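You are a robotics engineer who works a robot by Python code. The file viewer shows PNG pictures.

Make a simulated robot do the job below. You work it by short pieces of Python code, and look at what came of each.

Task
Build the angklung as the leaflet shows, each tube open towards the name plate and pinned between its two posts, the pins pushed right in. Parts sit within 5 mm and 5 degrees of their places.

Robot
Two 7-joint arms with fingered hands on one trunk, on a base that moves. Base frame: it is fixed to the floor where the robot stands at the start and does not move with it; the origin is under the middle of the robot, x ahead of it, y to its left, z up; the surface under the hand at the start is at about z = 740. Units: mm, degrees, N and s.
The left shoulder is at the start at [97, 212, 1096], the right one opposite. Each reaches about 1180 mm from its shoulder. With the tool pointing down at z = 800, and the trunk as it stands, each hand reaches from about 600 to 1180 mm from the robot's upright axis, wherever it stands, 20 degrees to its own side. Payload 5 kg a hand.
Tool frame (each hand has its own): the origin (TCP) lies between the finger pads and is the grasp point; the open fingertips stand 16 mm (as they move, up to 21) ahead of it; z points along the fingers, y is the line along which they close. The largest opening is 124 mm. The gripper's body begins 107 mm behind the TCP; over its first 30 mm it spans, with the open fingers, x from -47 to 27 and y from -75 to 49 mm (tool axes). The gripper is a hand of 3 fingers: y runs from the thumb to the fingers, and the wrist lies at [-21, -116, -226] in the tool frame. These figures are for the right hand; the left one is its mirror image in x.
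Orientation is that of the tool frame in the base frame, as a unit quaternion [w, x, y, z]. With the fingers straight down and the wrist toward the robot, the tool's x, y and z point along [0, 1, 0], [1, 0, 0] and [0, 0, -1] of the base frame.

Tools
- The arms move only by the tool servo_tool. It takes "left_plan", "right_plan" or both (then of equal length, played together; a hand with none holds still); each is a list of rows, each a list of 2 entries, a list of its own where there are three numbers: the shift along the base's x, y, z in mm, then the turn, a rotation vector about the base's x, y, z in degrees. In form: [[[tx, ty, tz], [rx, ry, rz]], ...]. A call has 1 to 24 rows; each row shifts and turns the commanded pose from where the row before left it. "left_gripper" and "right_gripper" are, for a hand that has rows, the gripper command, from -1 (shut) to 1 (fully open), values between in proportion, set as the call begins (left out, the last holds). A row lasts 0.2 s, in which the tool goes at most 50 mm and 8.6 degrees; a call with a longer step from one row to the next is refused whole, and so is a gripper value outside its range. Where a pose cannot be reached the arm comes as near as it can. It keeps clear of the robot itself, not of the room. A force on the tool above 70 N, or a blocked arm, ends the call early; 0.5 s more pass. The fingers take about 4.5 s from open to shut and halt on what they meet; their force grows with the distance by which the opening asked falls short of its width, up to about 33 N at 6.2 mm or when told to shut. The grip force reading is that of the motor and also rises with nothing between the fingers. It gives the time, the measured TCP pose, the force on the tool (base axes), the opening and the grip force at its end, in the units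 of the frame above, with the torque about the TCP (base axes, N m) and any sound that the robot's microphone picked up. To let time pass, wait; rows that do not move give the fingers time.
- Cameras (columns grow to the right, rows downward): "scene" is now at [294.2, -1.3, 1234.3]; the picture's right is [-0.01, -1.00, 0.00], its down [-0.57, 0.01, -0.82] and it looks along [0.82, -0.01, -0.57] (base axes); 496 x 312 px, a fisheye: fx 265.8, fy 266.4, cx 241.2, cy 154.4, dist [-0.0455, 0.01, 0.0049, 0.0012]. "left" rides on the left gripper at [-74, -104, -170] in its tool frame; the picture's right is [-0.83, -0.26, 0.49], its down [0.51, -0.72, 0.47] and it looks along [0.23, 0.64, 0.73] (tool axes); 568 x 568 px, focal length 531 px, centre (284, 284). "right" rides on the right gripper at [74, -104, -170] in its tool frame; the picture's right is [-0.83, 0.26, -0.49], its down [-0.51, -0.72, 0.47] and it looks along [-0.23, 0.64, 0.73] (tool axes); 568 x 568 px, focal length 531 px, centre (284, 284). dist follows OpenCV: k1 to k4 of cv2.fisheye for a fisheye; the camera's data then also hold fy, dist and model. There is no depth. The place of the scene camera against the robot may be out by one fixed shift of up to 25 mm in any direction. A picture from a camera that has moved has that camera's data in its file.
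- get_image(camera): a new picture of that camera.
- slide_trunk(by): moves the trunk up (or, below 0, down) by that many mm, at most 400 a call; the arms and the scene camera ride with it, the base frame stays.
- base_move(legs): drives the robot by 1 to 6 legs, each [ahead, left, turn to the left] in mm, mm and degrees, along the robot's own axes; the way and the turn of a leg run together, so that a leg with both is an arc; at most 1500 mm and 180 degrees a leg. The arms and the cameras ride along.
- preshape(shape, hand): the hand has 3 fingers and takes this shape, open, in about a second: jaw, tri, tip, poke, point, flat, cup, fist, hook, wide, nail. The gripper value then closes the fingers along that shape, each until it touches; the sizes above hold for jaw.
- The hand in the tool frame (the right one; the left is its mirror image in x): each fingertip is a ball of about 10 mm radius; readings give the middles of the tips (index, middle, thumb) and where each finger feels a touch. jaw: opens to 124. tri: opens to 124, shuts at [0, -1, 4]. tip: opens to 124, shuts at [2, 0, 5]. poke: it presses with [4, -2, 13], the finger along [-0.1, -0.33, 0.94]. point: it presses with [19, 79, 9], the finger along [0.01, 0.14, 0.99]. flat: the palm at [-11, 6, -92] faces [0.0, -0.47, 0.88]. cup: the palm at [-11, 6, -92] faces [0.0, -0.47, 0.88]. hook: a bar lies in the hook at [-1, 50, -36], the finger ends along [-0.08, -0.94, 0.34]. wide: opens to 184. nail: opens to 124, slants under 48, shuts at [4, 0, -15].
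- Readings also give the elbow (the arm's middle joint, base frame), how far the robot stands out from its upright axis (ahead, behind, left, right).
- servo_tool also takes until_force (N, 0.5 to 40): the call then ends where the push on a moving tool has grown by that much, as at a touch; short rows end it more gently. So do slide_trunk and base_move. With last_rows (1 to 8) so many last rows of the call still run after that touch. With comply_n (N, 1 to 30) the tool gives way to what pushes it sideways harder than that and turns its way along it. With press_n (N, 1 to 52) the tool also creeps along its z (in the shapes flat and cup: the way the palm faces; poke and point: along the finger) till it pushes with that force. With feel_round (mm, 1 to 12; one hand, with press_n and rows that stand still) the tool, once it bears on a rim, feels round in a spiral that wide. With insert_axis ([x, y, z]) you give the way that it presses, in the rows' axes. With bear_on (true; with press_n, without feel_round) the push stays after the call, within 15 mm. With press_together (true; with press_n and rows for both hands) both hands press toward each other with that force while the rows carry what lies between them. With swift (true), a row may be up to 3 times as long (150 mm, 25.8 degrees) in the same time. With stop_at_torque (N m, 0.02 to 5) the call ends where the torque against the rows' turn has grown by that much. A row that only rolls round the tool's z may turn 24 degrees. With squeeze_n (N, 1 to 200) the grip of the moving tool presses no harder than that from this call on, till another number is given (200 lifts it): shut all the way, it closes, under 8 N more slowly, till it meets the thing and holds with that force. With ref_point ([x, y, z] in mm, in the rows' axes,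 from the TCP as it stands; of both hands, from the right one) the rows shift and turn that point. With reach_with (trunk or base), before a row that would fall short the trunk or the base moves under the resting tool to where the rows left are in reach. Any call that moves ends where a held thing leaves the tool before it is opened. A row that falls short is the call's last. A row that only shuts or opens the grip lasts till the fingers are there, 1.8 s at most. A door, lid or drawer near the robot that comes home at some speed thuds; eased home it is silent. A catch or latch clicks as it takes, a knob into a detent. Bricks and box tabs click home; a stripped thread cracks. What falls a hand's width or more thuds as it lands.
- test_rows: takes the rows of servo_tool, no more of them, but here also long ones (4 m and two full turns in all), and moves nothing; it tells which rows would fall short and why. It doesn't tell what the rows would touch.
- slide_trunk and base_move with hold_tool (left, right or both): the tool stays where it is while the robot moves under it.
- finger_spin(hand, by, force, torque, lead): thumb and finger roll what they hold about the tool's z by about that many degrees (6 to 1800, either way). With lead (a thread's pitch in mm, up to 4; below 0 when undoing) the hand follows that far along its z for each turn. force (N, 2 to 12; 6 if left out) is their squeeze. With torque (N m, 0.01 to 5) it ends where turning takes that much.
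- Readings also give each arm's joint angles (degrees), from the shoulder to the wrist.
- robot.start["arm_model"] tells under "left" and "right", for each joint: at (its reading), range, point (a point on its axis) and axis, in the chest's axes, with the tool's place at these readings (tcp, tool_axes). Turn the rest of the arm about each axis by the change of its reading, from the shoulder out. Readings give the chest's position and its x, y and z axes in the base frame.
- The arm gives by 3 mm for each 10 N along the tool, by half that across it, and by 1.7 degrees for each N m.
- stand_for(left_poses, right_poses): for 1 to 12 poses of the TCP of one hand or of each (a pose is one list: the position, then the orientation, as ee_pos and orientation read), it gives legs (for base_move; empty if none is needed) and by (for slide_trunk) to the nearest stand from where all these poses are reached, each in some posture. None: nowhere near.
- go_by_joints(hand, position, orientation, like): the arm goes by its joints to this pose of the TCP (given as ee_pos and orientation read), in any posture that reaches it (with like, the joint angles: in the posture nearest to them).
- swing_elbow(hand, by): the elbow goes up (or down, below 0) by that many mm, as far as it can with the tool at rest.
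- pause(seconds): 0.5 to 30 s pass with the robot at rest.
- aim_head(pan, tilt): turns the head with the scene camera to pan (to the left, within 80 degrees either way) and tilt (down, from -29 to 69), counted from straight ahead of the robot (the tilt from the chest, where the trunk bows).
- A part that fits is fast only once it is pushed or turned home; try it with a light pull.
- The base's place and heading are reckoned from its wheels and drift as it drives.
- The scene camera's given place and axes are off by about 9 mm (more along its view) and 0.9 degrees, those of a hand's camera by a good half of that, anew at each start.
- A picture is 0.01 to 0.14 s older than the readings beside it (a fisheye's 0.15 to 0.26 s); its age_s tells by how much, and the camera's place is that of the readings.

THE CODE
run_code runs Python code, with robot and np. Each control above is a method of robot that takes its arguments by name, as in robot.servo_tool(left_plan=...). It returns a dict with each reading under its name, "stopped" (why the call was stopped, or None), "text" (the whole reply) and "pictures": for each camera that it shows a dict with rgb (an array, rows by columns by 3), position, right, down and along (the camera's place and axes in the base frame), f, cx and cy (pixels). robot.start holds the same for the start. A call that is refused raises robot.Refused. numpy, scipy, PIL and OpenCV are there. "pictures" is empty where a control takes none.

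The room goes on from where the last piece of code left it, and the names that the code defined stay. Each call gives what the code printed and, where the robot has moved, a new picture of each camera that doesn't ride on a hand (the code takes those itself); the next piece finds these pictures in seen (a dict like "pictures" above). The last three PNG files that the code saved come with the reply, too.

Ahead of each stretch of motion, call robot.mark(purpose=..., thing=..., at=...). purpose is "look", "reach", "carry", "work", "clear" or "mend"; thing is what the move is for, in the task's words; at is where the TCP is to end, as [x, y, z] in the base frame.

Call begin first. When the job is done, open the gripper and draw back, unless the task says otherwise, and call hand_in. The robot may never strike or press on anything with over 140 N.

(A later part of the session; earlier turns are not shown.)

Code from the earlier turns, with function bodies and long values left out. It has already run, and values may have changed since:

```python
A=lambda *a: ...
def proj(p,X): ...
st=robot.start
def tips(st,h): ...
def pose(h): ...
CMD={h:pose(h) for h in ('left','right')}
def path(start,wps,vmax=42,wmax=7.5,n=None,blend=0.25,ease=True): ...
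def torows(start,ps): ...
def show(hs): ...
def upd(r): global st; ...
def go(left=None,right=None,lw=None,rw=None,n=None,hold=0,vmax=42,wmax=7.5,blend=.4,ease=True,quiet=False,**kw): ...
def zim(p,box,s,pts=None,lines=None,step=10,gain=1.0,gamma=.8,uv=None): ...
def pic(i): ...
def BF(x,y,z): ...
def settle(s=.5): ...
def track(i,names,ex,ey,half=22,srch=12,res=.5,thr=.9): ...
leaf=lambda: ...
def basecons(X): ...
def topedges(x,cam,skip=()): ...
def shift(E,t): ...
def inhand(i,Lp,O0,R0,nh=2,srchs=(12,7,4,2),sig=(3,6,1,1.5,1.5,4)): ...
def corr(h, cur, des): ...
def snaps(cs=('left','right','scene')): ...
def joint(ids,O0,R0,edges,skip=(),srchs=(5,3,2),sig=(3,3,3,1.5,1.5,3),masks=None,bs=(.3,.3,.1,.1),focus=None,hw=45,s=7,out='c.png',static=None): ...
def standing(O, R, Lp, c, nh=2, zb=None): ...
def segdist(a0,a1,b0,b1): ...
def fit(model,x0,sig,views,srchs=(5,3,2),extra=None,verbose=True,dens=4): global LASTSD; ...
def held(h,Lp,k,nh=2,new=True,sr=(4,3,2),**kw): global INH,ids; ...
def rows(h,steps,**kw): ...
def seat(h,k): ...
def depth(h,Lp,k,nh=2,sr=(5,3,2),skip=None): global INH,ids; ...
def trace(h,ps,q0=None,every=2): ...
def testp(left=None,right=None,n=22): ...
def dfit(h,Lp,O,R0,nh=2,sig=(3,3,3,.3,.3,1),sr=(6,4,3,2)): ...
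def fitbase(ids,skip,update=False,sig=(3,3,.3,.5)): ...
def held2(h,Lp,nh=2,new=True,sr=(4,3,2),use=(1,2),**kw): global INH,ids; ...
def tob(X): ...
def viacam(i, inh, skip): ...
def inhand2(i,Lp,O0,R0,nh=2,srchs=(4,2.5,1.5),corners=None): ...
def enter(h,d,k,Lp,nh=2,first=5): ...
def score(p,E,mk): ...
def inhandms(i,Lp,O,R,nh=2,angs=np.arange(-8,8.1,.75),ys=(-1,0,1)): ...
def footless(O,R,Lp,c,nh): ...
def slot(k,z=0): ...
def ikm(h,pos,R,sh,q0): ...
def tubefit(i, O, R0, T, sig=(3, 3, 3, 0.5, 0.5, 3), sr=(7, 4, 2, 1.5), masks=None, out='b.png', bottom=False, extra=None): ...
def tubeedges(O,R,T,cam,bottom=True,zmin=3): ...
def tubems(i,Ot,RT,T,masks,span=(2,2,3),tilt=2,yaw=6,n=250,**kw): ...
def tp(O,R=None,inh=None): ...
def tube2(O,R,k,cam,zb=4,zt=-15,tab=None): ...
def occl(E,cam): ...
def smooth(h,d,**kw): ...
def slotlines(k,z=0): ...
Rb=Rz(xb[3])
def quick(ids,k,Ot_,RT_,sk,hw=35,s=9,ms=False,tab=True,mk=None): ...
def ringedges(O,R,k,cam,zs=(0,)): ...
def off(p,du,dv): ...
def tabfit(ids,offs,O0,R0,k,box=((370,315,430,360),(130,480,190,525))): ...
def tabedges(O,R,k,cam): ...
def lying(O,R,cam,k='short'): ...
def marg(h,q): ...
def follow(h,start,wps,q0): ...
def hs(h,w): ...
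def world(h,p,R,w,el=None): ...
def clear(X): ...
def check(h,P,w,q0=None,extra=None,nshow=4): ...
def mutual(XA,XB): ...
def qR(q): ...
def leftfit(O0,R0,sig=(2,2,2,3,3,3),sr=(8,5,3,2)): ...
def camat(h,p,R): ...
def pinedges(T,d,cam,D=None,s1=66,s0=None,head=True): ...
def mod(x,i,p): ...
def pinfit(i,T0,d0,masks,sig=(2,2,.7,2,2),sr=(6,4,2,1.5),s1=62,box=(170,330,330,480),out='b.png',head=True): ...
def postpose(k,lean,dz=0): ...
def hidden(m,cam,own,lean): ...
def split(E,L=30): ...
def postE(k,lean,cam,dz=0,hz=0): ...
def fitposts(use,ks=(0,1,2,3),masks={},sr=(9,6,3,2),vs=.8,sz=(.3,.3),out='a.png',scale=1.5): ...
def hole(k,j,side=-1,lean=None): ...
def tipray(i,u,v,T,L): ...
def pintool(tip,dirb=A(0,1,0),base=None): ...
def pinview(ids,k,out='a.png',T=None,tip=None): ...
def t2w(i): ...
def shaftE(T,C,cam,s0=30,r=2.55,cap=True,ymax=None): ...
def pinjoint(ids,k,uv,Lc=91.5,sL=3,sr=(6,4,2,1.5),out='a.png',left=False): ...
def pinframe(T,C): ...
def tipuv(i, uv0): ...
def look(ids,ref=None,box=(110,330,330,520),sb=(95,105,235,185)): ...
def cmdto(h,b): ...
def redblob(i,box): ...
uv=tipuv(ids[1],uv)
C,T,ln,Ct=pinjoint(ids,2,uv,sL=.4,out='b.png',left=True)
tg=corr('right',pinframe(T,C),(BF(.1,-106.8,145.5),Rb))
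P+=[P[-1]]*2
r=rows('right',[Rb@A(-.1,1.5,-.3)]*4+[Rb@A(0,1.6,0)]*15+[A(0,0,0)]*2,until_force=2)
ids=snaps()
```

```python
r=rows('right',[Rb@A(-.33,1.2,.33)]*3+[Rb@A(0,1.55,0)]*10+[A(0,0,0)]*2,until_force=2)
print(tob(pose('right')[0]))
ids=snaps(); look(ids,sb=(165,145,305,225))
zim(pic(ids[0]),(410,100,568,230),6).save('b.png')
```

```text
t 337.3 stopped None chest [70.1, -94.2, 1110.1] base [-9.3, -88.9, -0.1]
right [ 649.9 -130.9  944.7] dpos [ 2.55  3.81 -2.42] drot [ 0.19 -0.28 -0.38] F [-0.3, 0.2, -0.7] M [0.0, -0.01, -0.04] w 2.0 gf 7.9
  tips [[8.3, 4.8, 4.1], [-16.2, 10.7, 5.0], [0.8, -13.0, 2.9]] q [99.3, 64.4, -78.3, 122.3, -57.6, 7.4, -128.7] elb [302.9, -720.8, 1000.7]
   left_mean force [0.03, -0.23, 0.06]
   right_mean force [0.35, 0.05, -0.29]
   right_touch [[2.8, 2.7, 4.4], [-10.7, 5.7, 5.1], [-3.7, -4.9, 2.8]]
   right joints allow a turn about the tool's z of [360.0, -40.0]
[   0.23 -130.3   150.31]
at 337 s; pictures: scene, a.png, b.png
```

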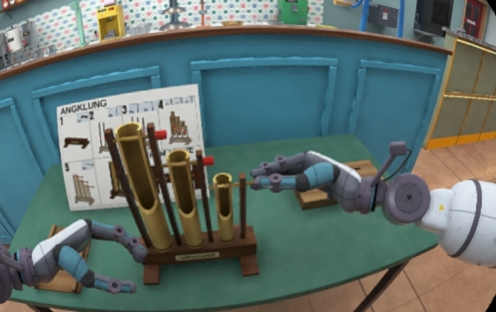

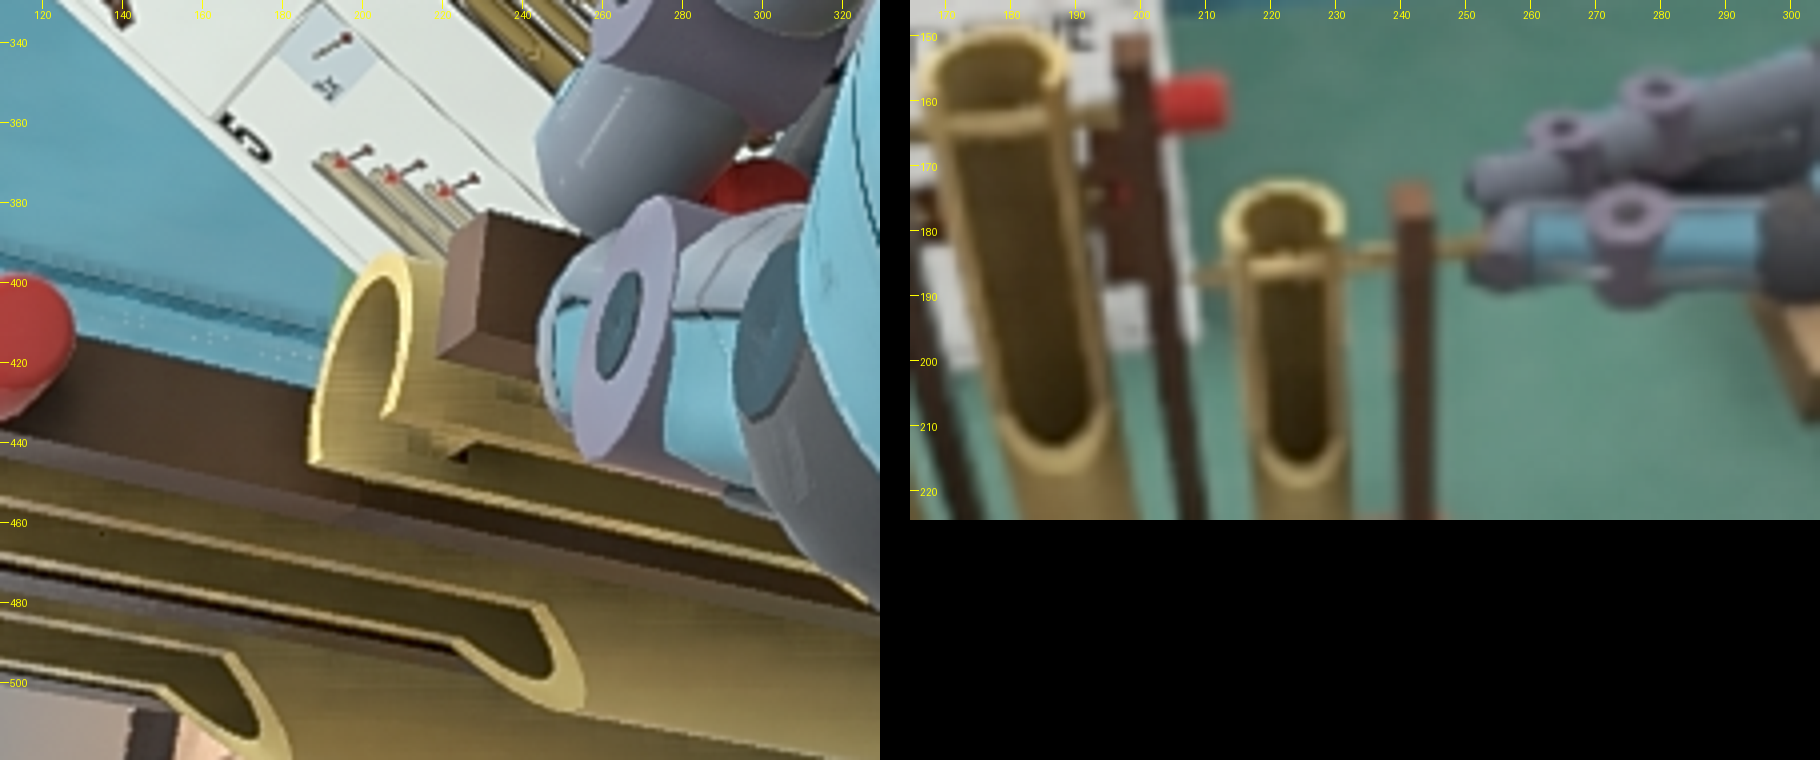

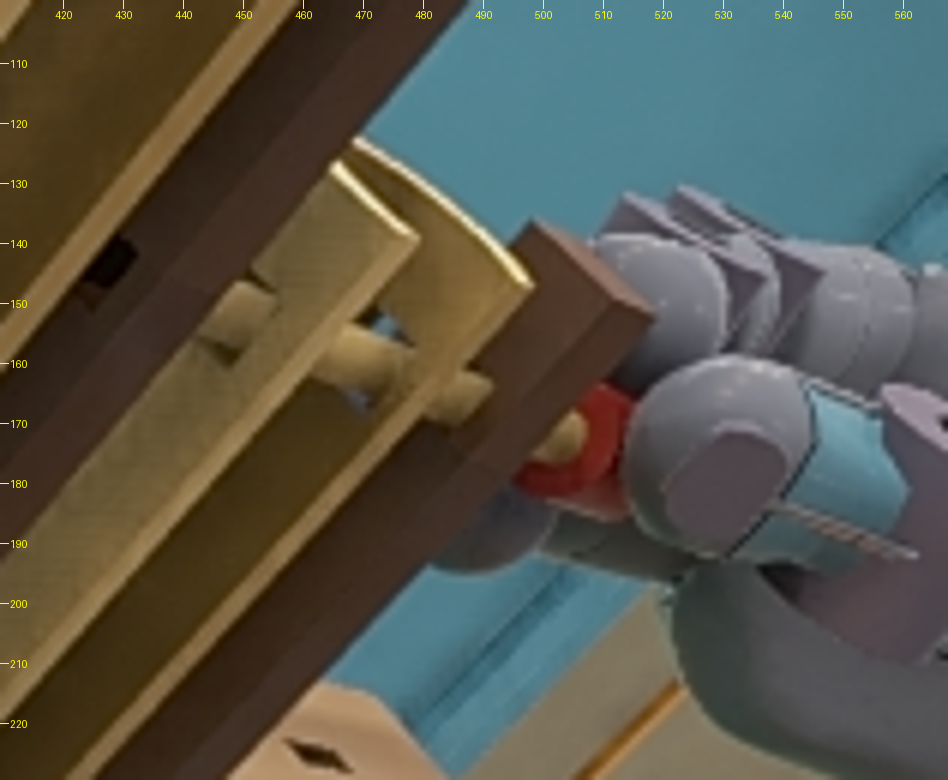

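```python
r=rows('right',[Rb@A(0,1.4,0)]*6+[A(0,0,0)]*2,until_force=2)
print(tob(pose('right')[0]))
ids=snaps(); look(ids,sb=(145,125,285,205))
zim(pic(ids[0]),(410,100,568,230),6).save('b.png')
print(redblob(ids[2],(150,126,168,143)),redblob(ids[2],(198,150,222,168)))
```

```text
t 339.1 stopped None chest [70.1, -94.2, 1110.1] base [-9.3, -88.9, -0.1]
right [ 648.3 -123.2  944.4] dpos [ 2.34  3.22 -2.72] drot [ 0.19 -0.28 -0.38] F [0.6, 0.2, -0.4] M [0.0, -0.02, 0.01] w 2.0 gf 7.6
  tips [[8.3, 4.8, 4.1], [-16.2, 10.7, 5.0], [0.8, -13.0, 2.9]] q [102.2, 64.0, -81.9, 122.8, -59.3, 5.5, -126.5] elb [310.2, -720.1, 1007.1]
   left_mean force [0.17, 0.36, 0.26]
   right_mean force [-0.23, -0.22, 0.28]
   right_touch [[2.3, 2.8, 5.1], [-11.1, 5.4, 5.0], [-2.9, -5.6, 2.8]]
   right joints allow a turn about the tool's z of [360.0, -40.0]
[  -0.07 -122.44  150.01]
(array([160.01, 134.23]), np.float64(76.2)) (array([206.41, 161.02]), np.float64(72.8))
at 339 s; pictures: scene, a.png, b.png
```

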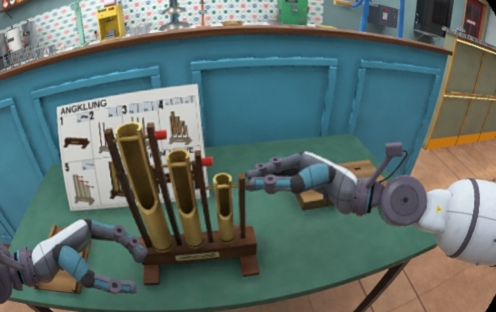

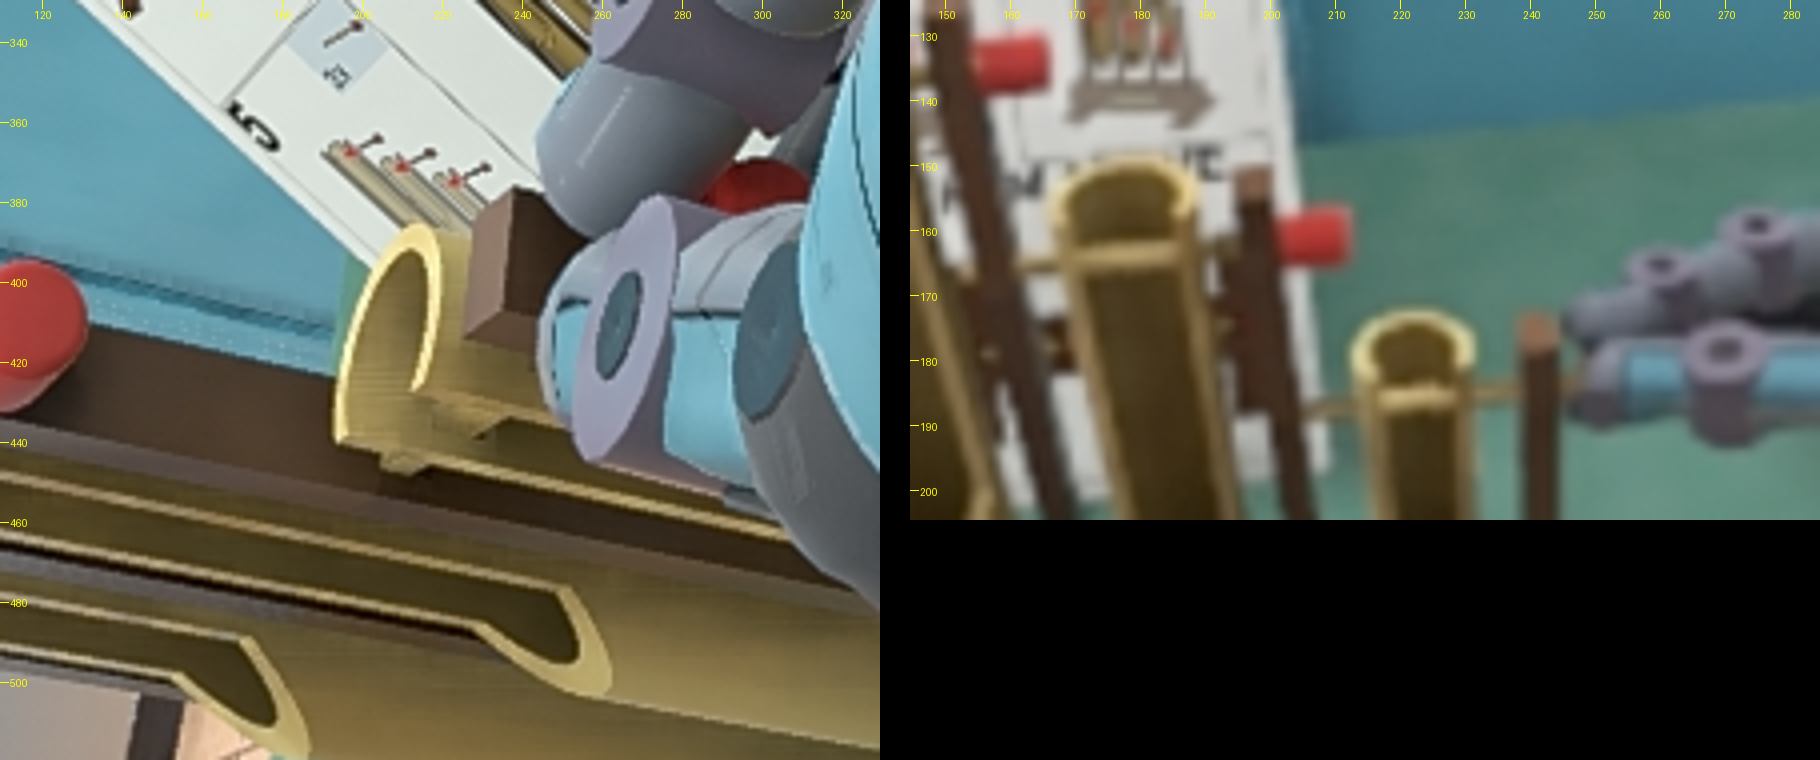

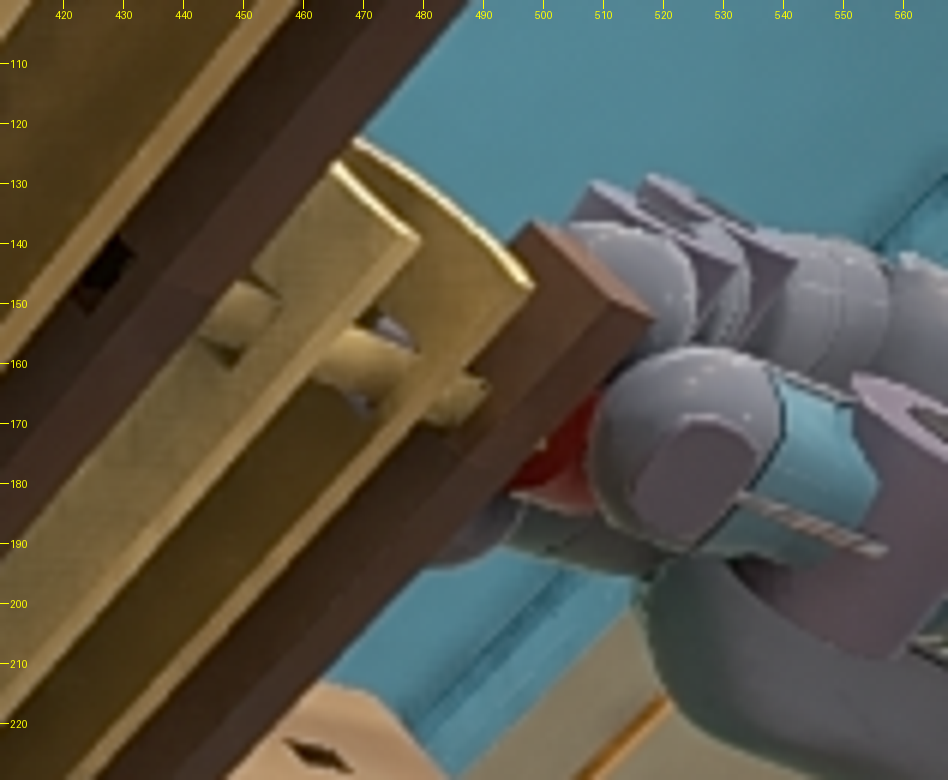

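```python
r=go(right=[],rw=26,n=1)
print(st.get('right_touch'))
ids=snaps(); look(ids,sb=(145,125,285,205))
zim(pic(ids[0]),(410,100,568,230),6).save('b.png')
S=pic(ids[2])
for y in (-104,-111,-119,-126): print(y,proj(S,BF(0,y,145)))
print(redblob(ids[2],(240,172,268,192)))
```

```text
t 340.7 stopped None chest [70.2, -94.2, 1110.1] base [-9.3, -88.9, -0.1]
right [ 648.3 -123.   944.4] dpos [ 2.34  3.42 -2.72] drot [ 0.19 -0.28 -0.38] F [-0.5, 0.8, 0.4] M [0.0, 0.01, -0.04] w 27.9 gf 0.1
  tips [[9.2, 23.2, 5.1], [-15.5, 23.7, 5.6], [0.7, -24.3, 3.0]] q [102.2, 63.9, -81.9, 122.8, -59.3, 5.6, -126.5] elb [310.2, -719.6, 1006.8]
   left_mean force [0.17, -0.19, -0.03]
   right_mean force [-0.09, -0.2, 0.26]
   right joints allow a turn about the tool's z of [360.0, -40.0]
None
-104 [244.17 183.19]
-111 [248.22 182.71]
-119 [252.82 182.15]
-126 [256.82 181.67]
(array([252.57, 179.88]), np.float64(15.8))
at 341 s; pictures: scene, a.png, b.png
```

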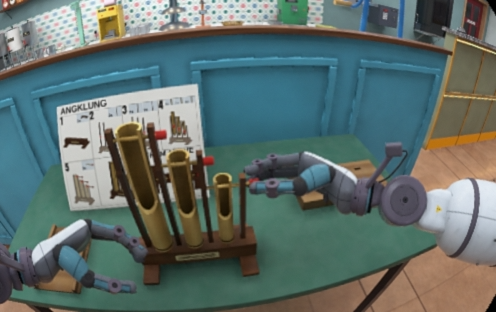

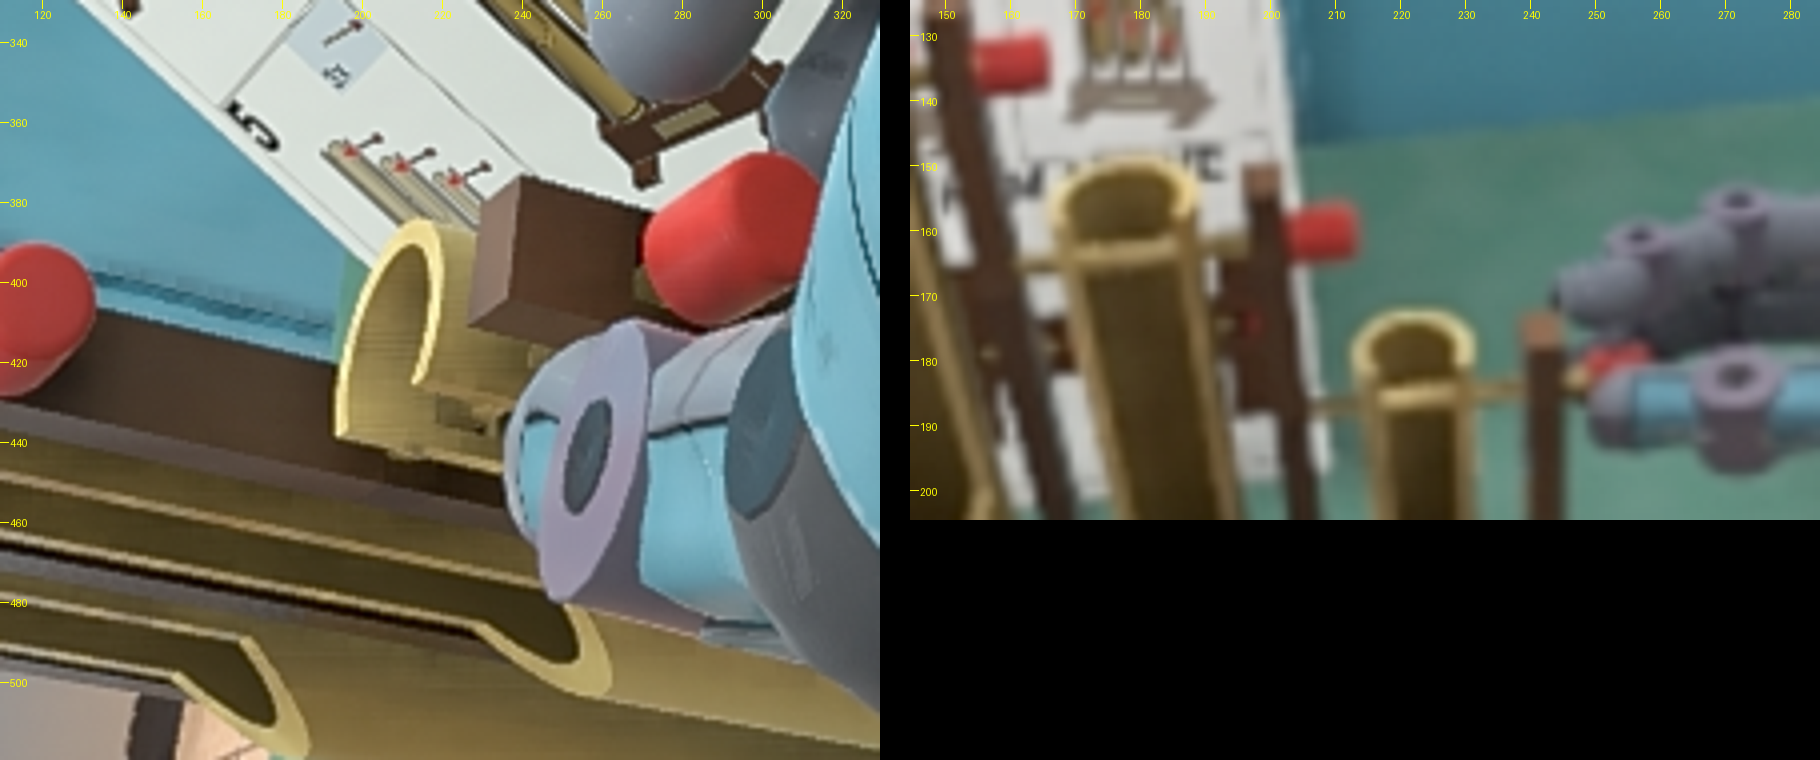

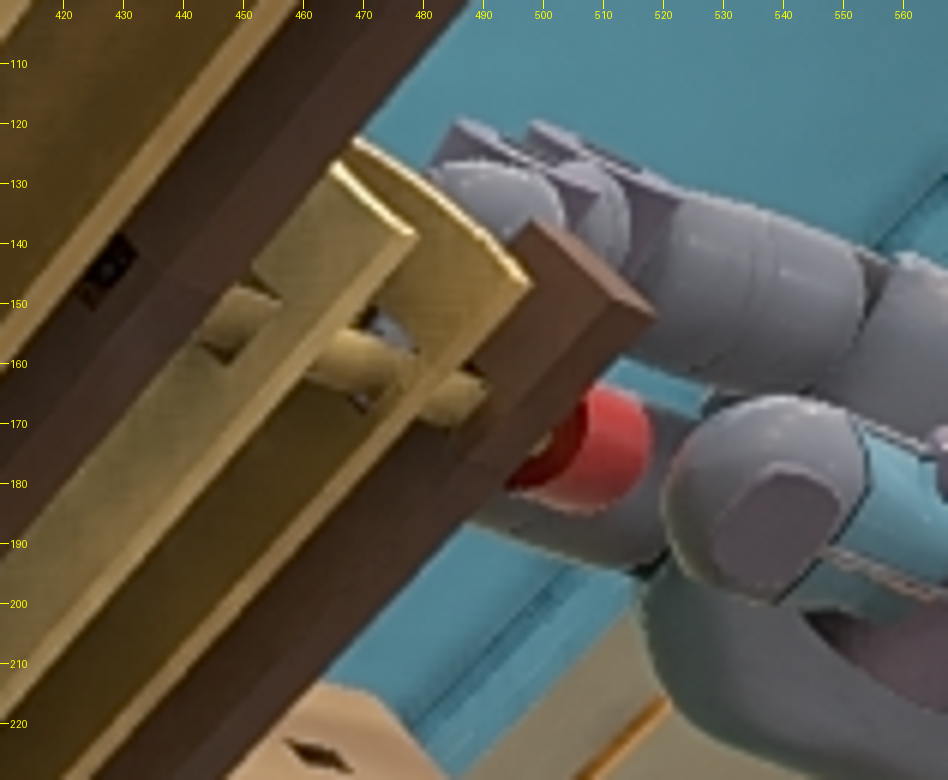

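```python
Rc=CMD['right'][1]; th=tob(tips(st,'right')[2])-tob(pose('right')[0]); print(th)
tx,tz=0.8-th[0],145.8-th[2]
W=[(cmdto('right',(0,-148,150)),Rc),(cmdto('right',(tx,-148,tz)),Rc),(cmdto('right',(tx,-145.5,tz)),Rc)]
check('right',path(CMD['right'],W,10,7.5,None,.3,True),26)
robot.mark(purpose='work',thing='third pin',at=BF(tx,-134,tz).round(0).tolist())
r=go(right=W,vmax=10,blend=.3,hold=2)
print(st.get('right_touch'),tob(pose('right')[0]),[tob(t) for t in tips(st,'right')])
ids=snaps(); look(ids, box=(150,320,370,510), sb=(145,125,285,205))
zim(pic(ids[0]),(410,100,568,230),6).save('b.png')
print(redblob(ids[2],(150,126,168,143)),redblob(ids[2],(198,150,222,168)),redblob(ids[2],(240,172,268,192)))
```

```text
[-23.41   3.34   6.37]
right err 0 margin 21.0 [  93.   63.  -70.  118.  -53.   13. -135.] [('p4', (12, 5, 0)), ('t-66', (35, 5, 0)), ('p3', (77, 5, 0)), ('t0', (97, 5, 0))]
t 342.8 stopped None chest [69.8, -94.8, 1110.1] base [-9.3, -88.9, -0.1]
right [ 676.  -141.7  935.9] dpos [ 2.27  3.63 -0.64] drot [ 0.19 -0.28 -0.38] F [0.5, -1.1, -0.8] M [-0.02, 0.0, 0.01] w 27.8 gf 0.0
  tips [[9.2, 23.2, 5.1], [-15.5, 23.7, 5.6], [0.7, -24.3, 3.0]] q [94.1, 62.6, -72.0, 118.0, -52.9, 11.5, -134.9] elb [307.1, -713.4, 976.0]
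   left_mean force [0.13, 0.05, -0.05]
   right_mean force [-0.19, 0.35, -0.07]
   right joints allow a turn about the tool's z of [360.0, -30.0]
None [  24.17 -145.29  141.51] [array([  48.94, -140.35,  144.86]), array([  43.58, -140.27,  120.74]), array([   0.76, -141.94,  147.88])]
(array([159.96, 133.81]), np.float64(81.6)) (array([207.57, 159.96]), np.float64(68.0)) (array([254.11, 181.57]), np.float64(53.9))
at 343 s; pictures: scene, a.png, b.png
```

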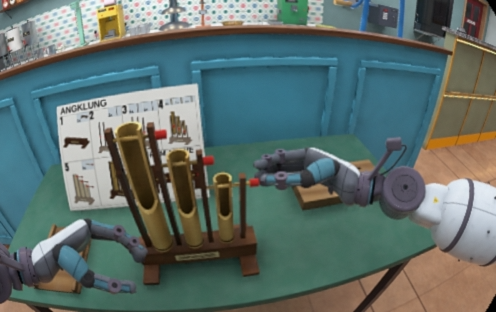

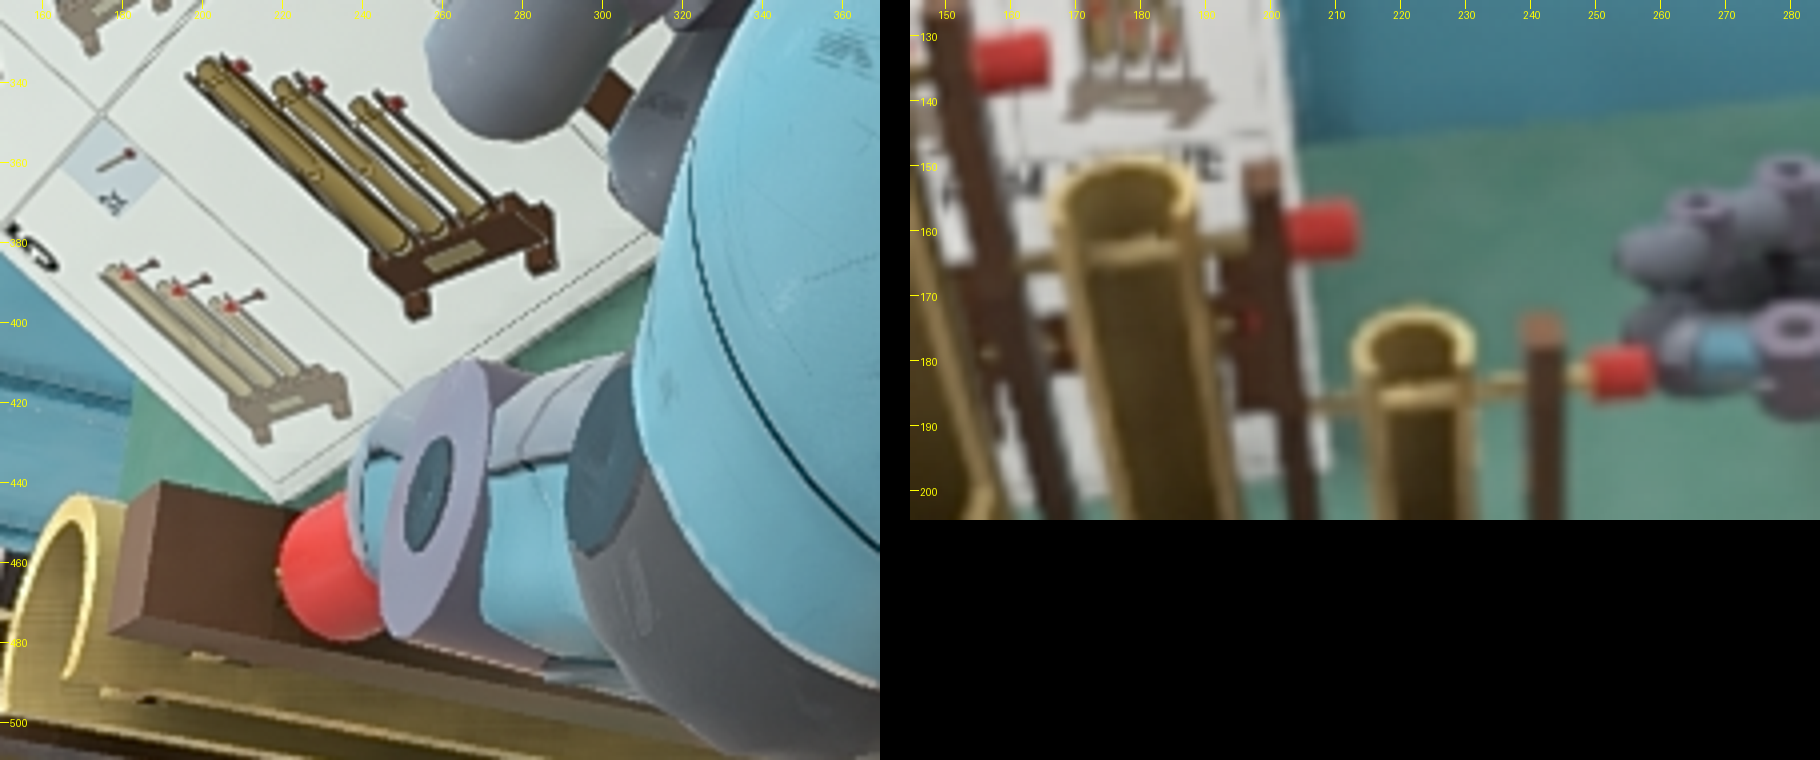

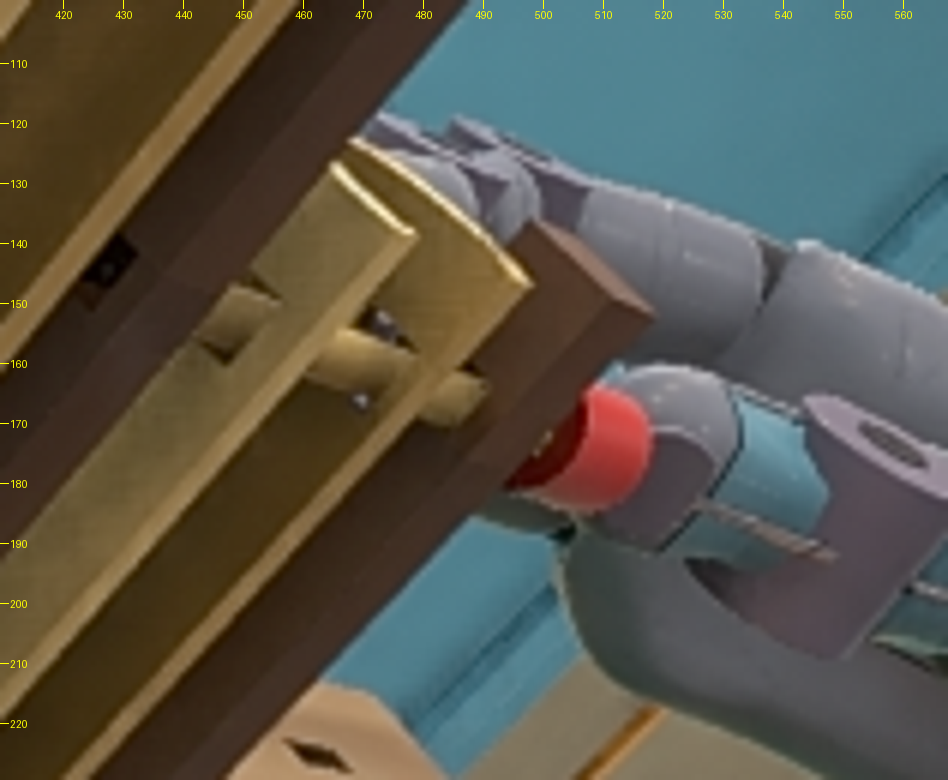

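```python
r=rows('right',[Rb@A(0,.8,-.6)]*2+[Rb@A(0,1.14,0)]*9+[A(0,0,0)]*3,until_force=2)
print(st.get('right_touch'),tob(pose('right')[0]))
ids=snaps(); look(ids, box=(150,320,370,510), sb=(145,125,285,205))
zim(pic(ids[0]),(400,100,558,230),6).save('b.png')
print(redblob(ids[2],(150,126,168,143)),redblob(ids[2],(198,150,222,168)),redblob(ids[2],(240,172,268,192)))
```

```text
t 345.7 stopped stopped in row 12 (right hand): the force on the tool changed by as much as was asked; the commanded pose now lies on the row's line, as far along as the tool got chest [69.9, -94.9, 1110.1] base [-9.3, -88.9, -0.1]
right [ 674.8 -131.3  934.9] dpos [ 3.04  2.33 -0.44] drot [ 0.03 -0.23 -0.18] F [0.0, -1.8, 0.2] M [0.03, 0.03, 0.01] w 27.9 gf 0.1
  tips [[9.2, 23.2, 5.1], [-15.5, 23.7, 5.6], [0.7, -24.3, 3.0]] q [96.3, 61.9, -74.7, 118.4, -54.9, 9.9, -132.6] elb [313.1, -713.7, 981.3]
   right_touch [None, None, [3.8, -28.5, 15.6]]
   right joints allow a turn about the tool's z of [360.0, -30.0]
   stopped in row 12 (right hand) the force on the tool changed by as much as was asked; the commanded pose now lies on the row's line, as far along as the tool got
[None, None, [3.8, -28.5, 15.6]] [  24.72 -134.83  140.51]
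(array([159.63, 133.88]), np.float64(80.8)) (array([207.16, 160.04]), np.float64(69.0)) (array([247.99, 182.24]), np.float64(53.3))
at 346 s; pictures: scene, a.png, b.png
```

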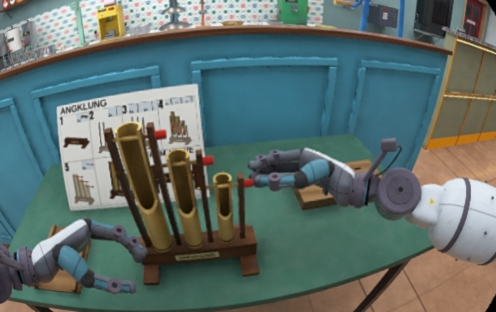

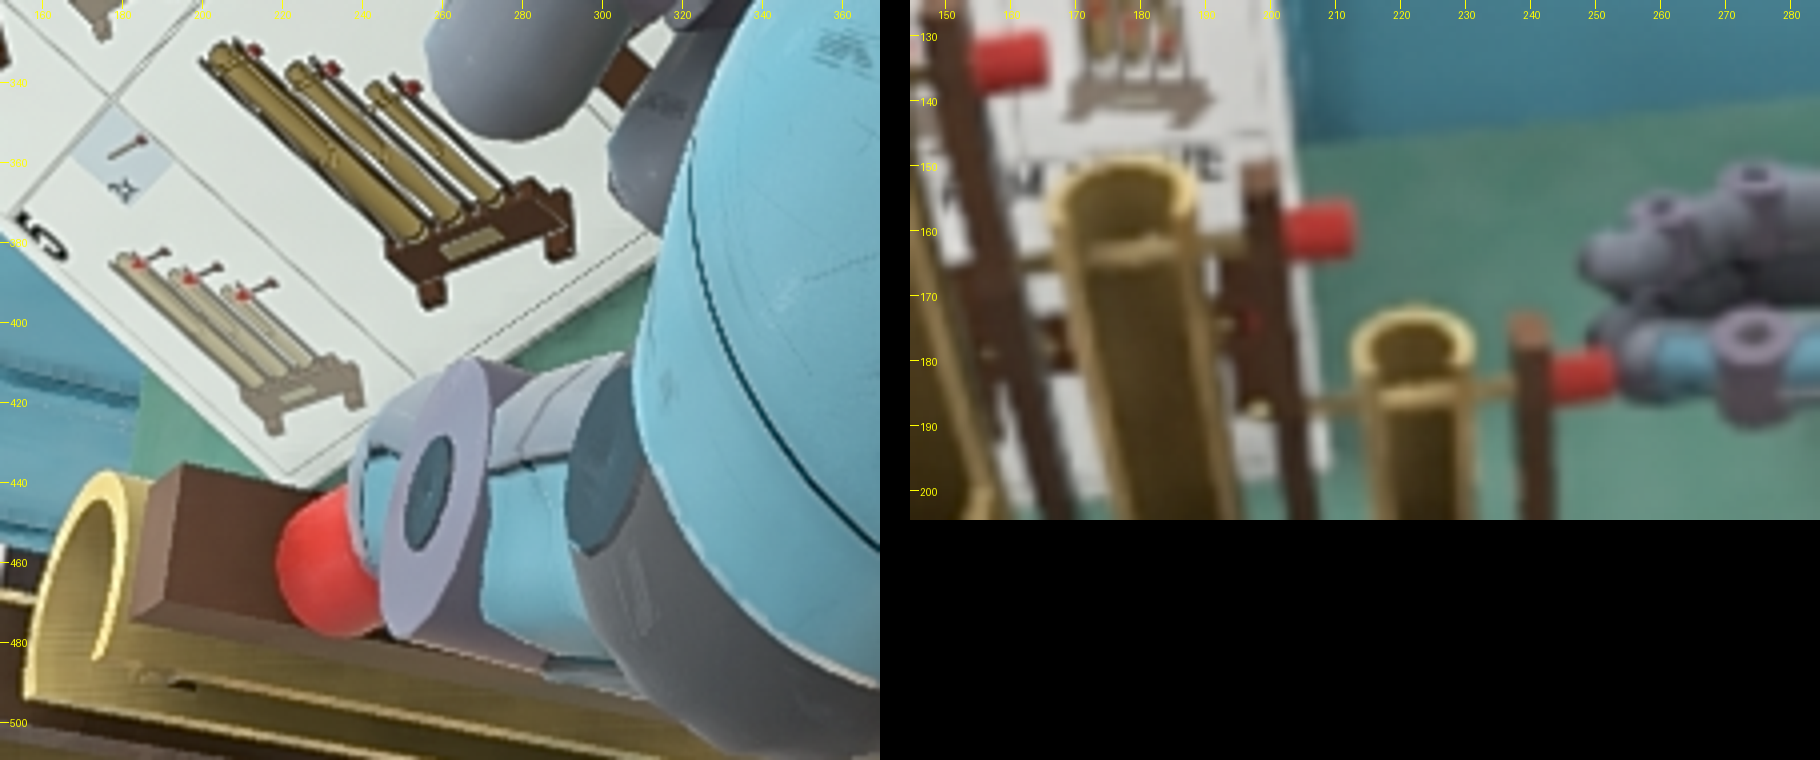

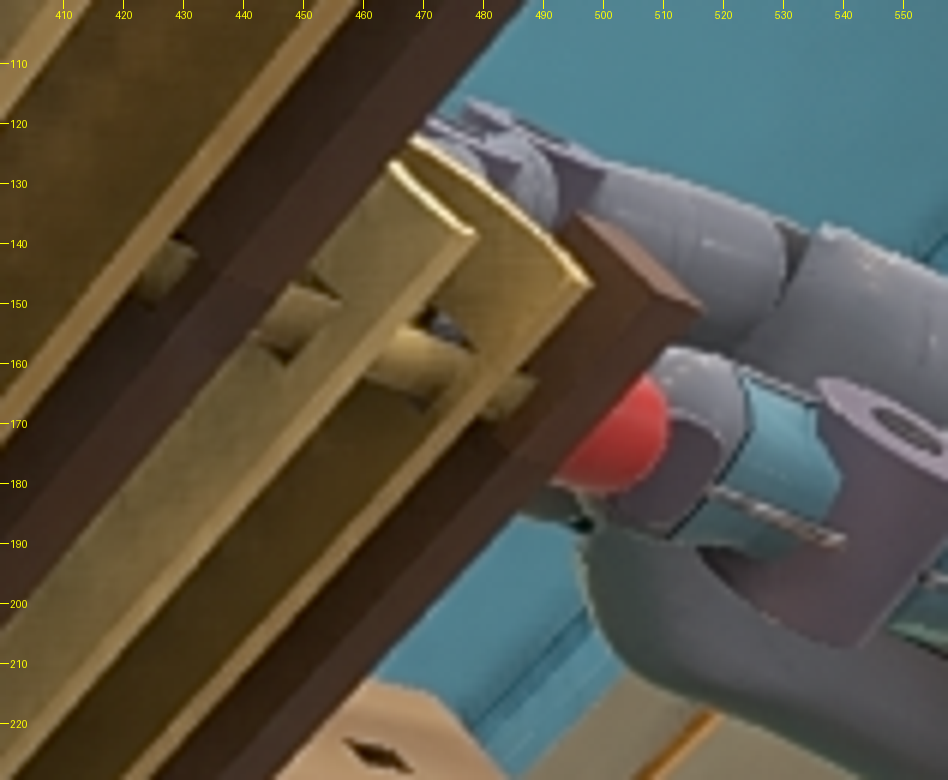

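```python
robot.mark(purpose='clear',thing='third pin',at=BF(24,-165,141).round(0).tolist())
r=rows('right',[Rb@A(0,-1,0)]*5+[Rb@A(0,-2,0),Rb@A(0,-5,0),Rb@A(0,-9,0),Rb@A(0,-9,0)]+[A(0,0,0)]*2)
print(st.get('right_touch'),tob(pose('right')[0]))
ids=snaps()
zim(pic(ids[2]),(95,112,275,200),10).save('a.png')
zim(pic(ids[1]),(0,400,280,568),5).save('b.png')
zim(pic(ids[0]),(380,0,568,210),5).save('c.png')
print(redblob(ids[2],(150,126,168,143)),redblob(ids[2],(198,150,222,168)),redblob(ids[2],(240,172,268,192)))
S=pic(ids[2])
for y,z in ((20.5,255),(-45.5,200),(-111.5,145)): print(proj(S,BF(0,y,z)))
```

```text
t 348.1 stopped None chest [70.0, -94.6, 1110.1] base [-9.3, -88.9, -0.1]
right [ 679.5 -159.7  935. ] dpos [-0.28  1.18  0.1 ] drot [ 0.07 -0.18 -0.37] F [-0.1, 0.0, 0.3] M [0.0, 0.02, 0.0] w 27.9 gf 0.0
  tips [[9.2, 23.2, 5.1], [-15.5, 23.7, 5.6], [0.7, -24.3, 3.0]] q [90.3, 63.5, -67.1, 117.1, -50.9, 14.4, -137.6] elb [292.5, -720.2, 971.9]
   left_mean force [-0.19, 0.36, 0.32]
   right_mean force [0.2, -0.75, 0.24]
   right joints allow a turn about the tool's z of [360.0, -30.0]
None [  24.63 -163.62  140.61]
(array([159.58, 133.85]), np.float64(79.8)) (array([207.24, 159.94]), np.float64(68.1)) (array([249.08, 182.14]), np.float64(49.8))
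[159.31 134.28]
[207.07 160.38]
[248.55 182.42]
at 348 s; pictures: scene, a.png, b.png, c.png
```

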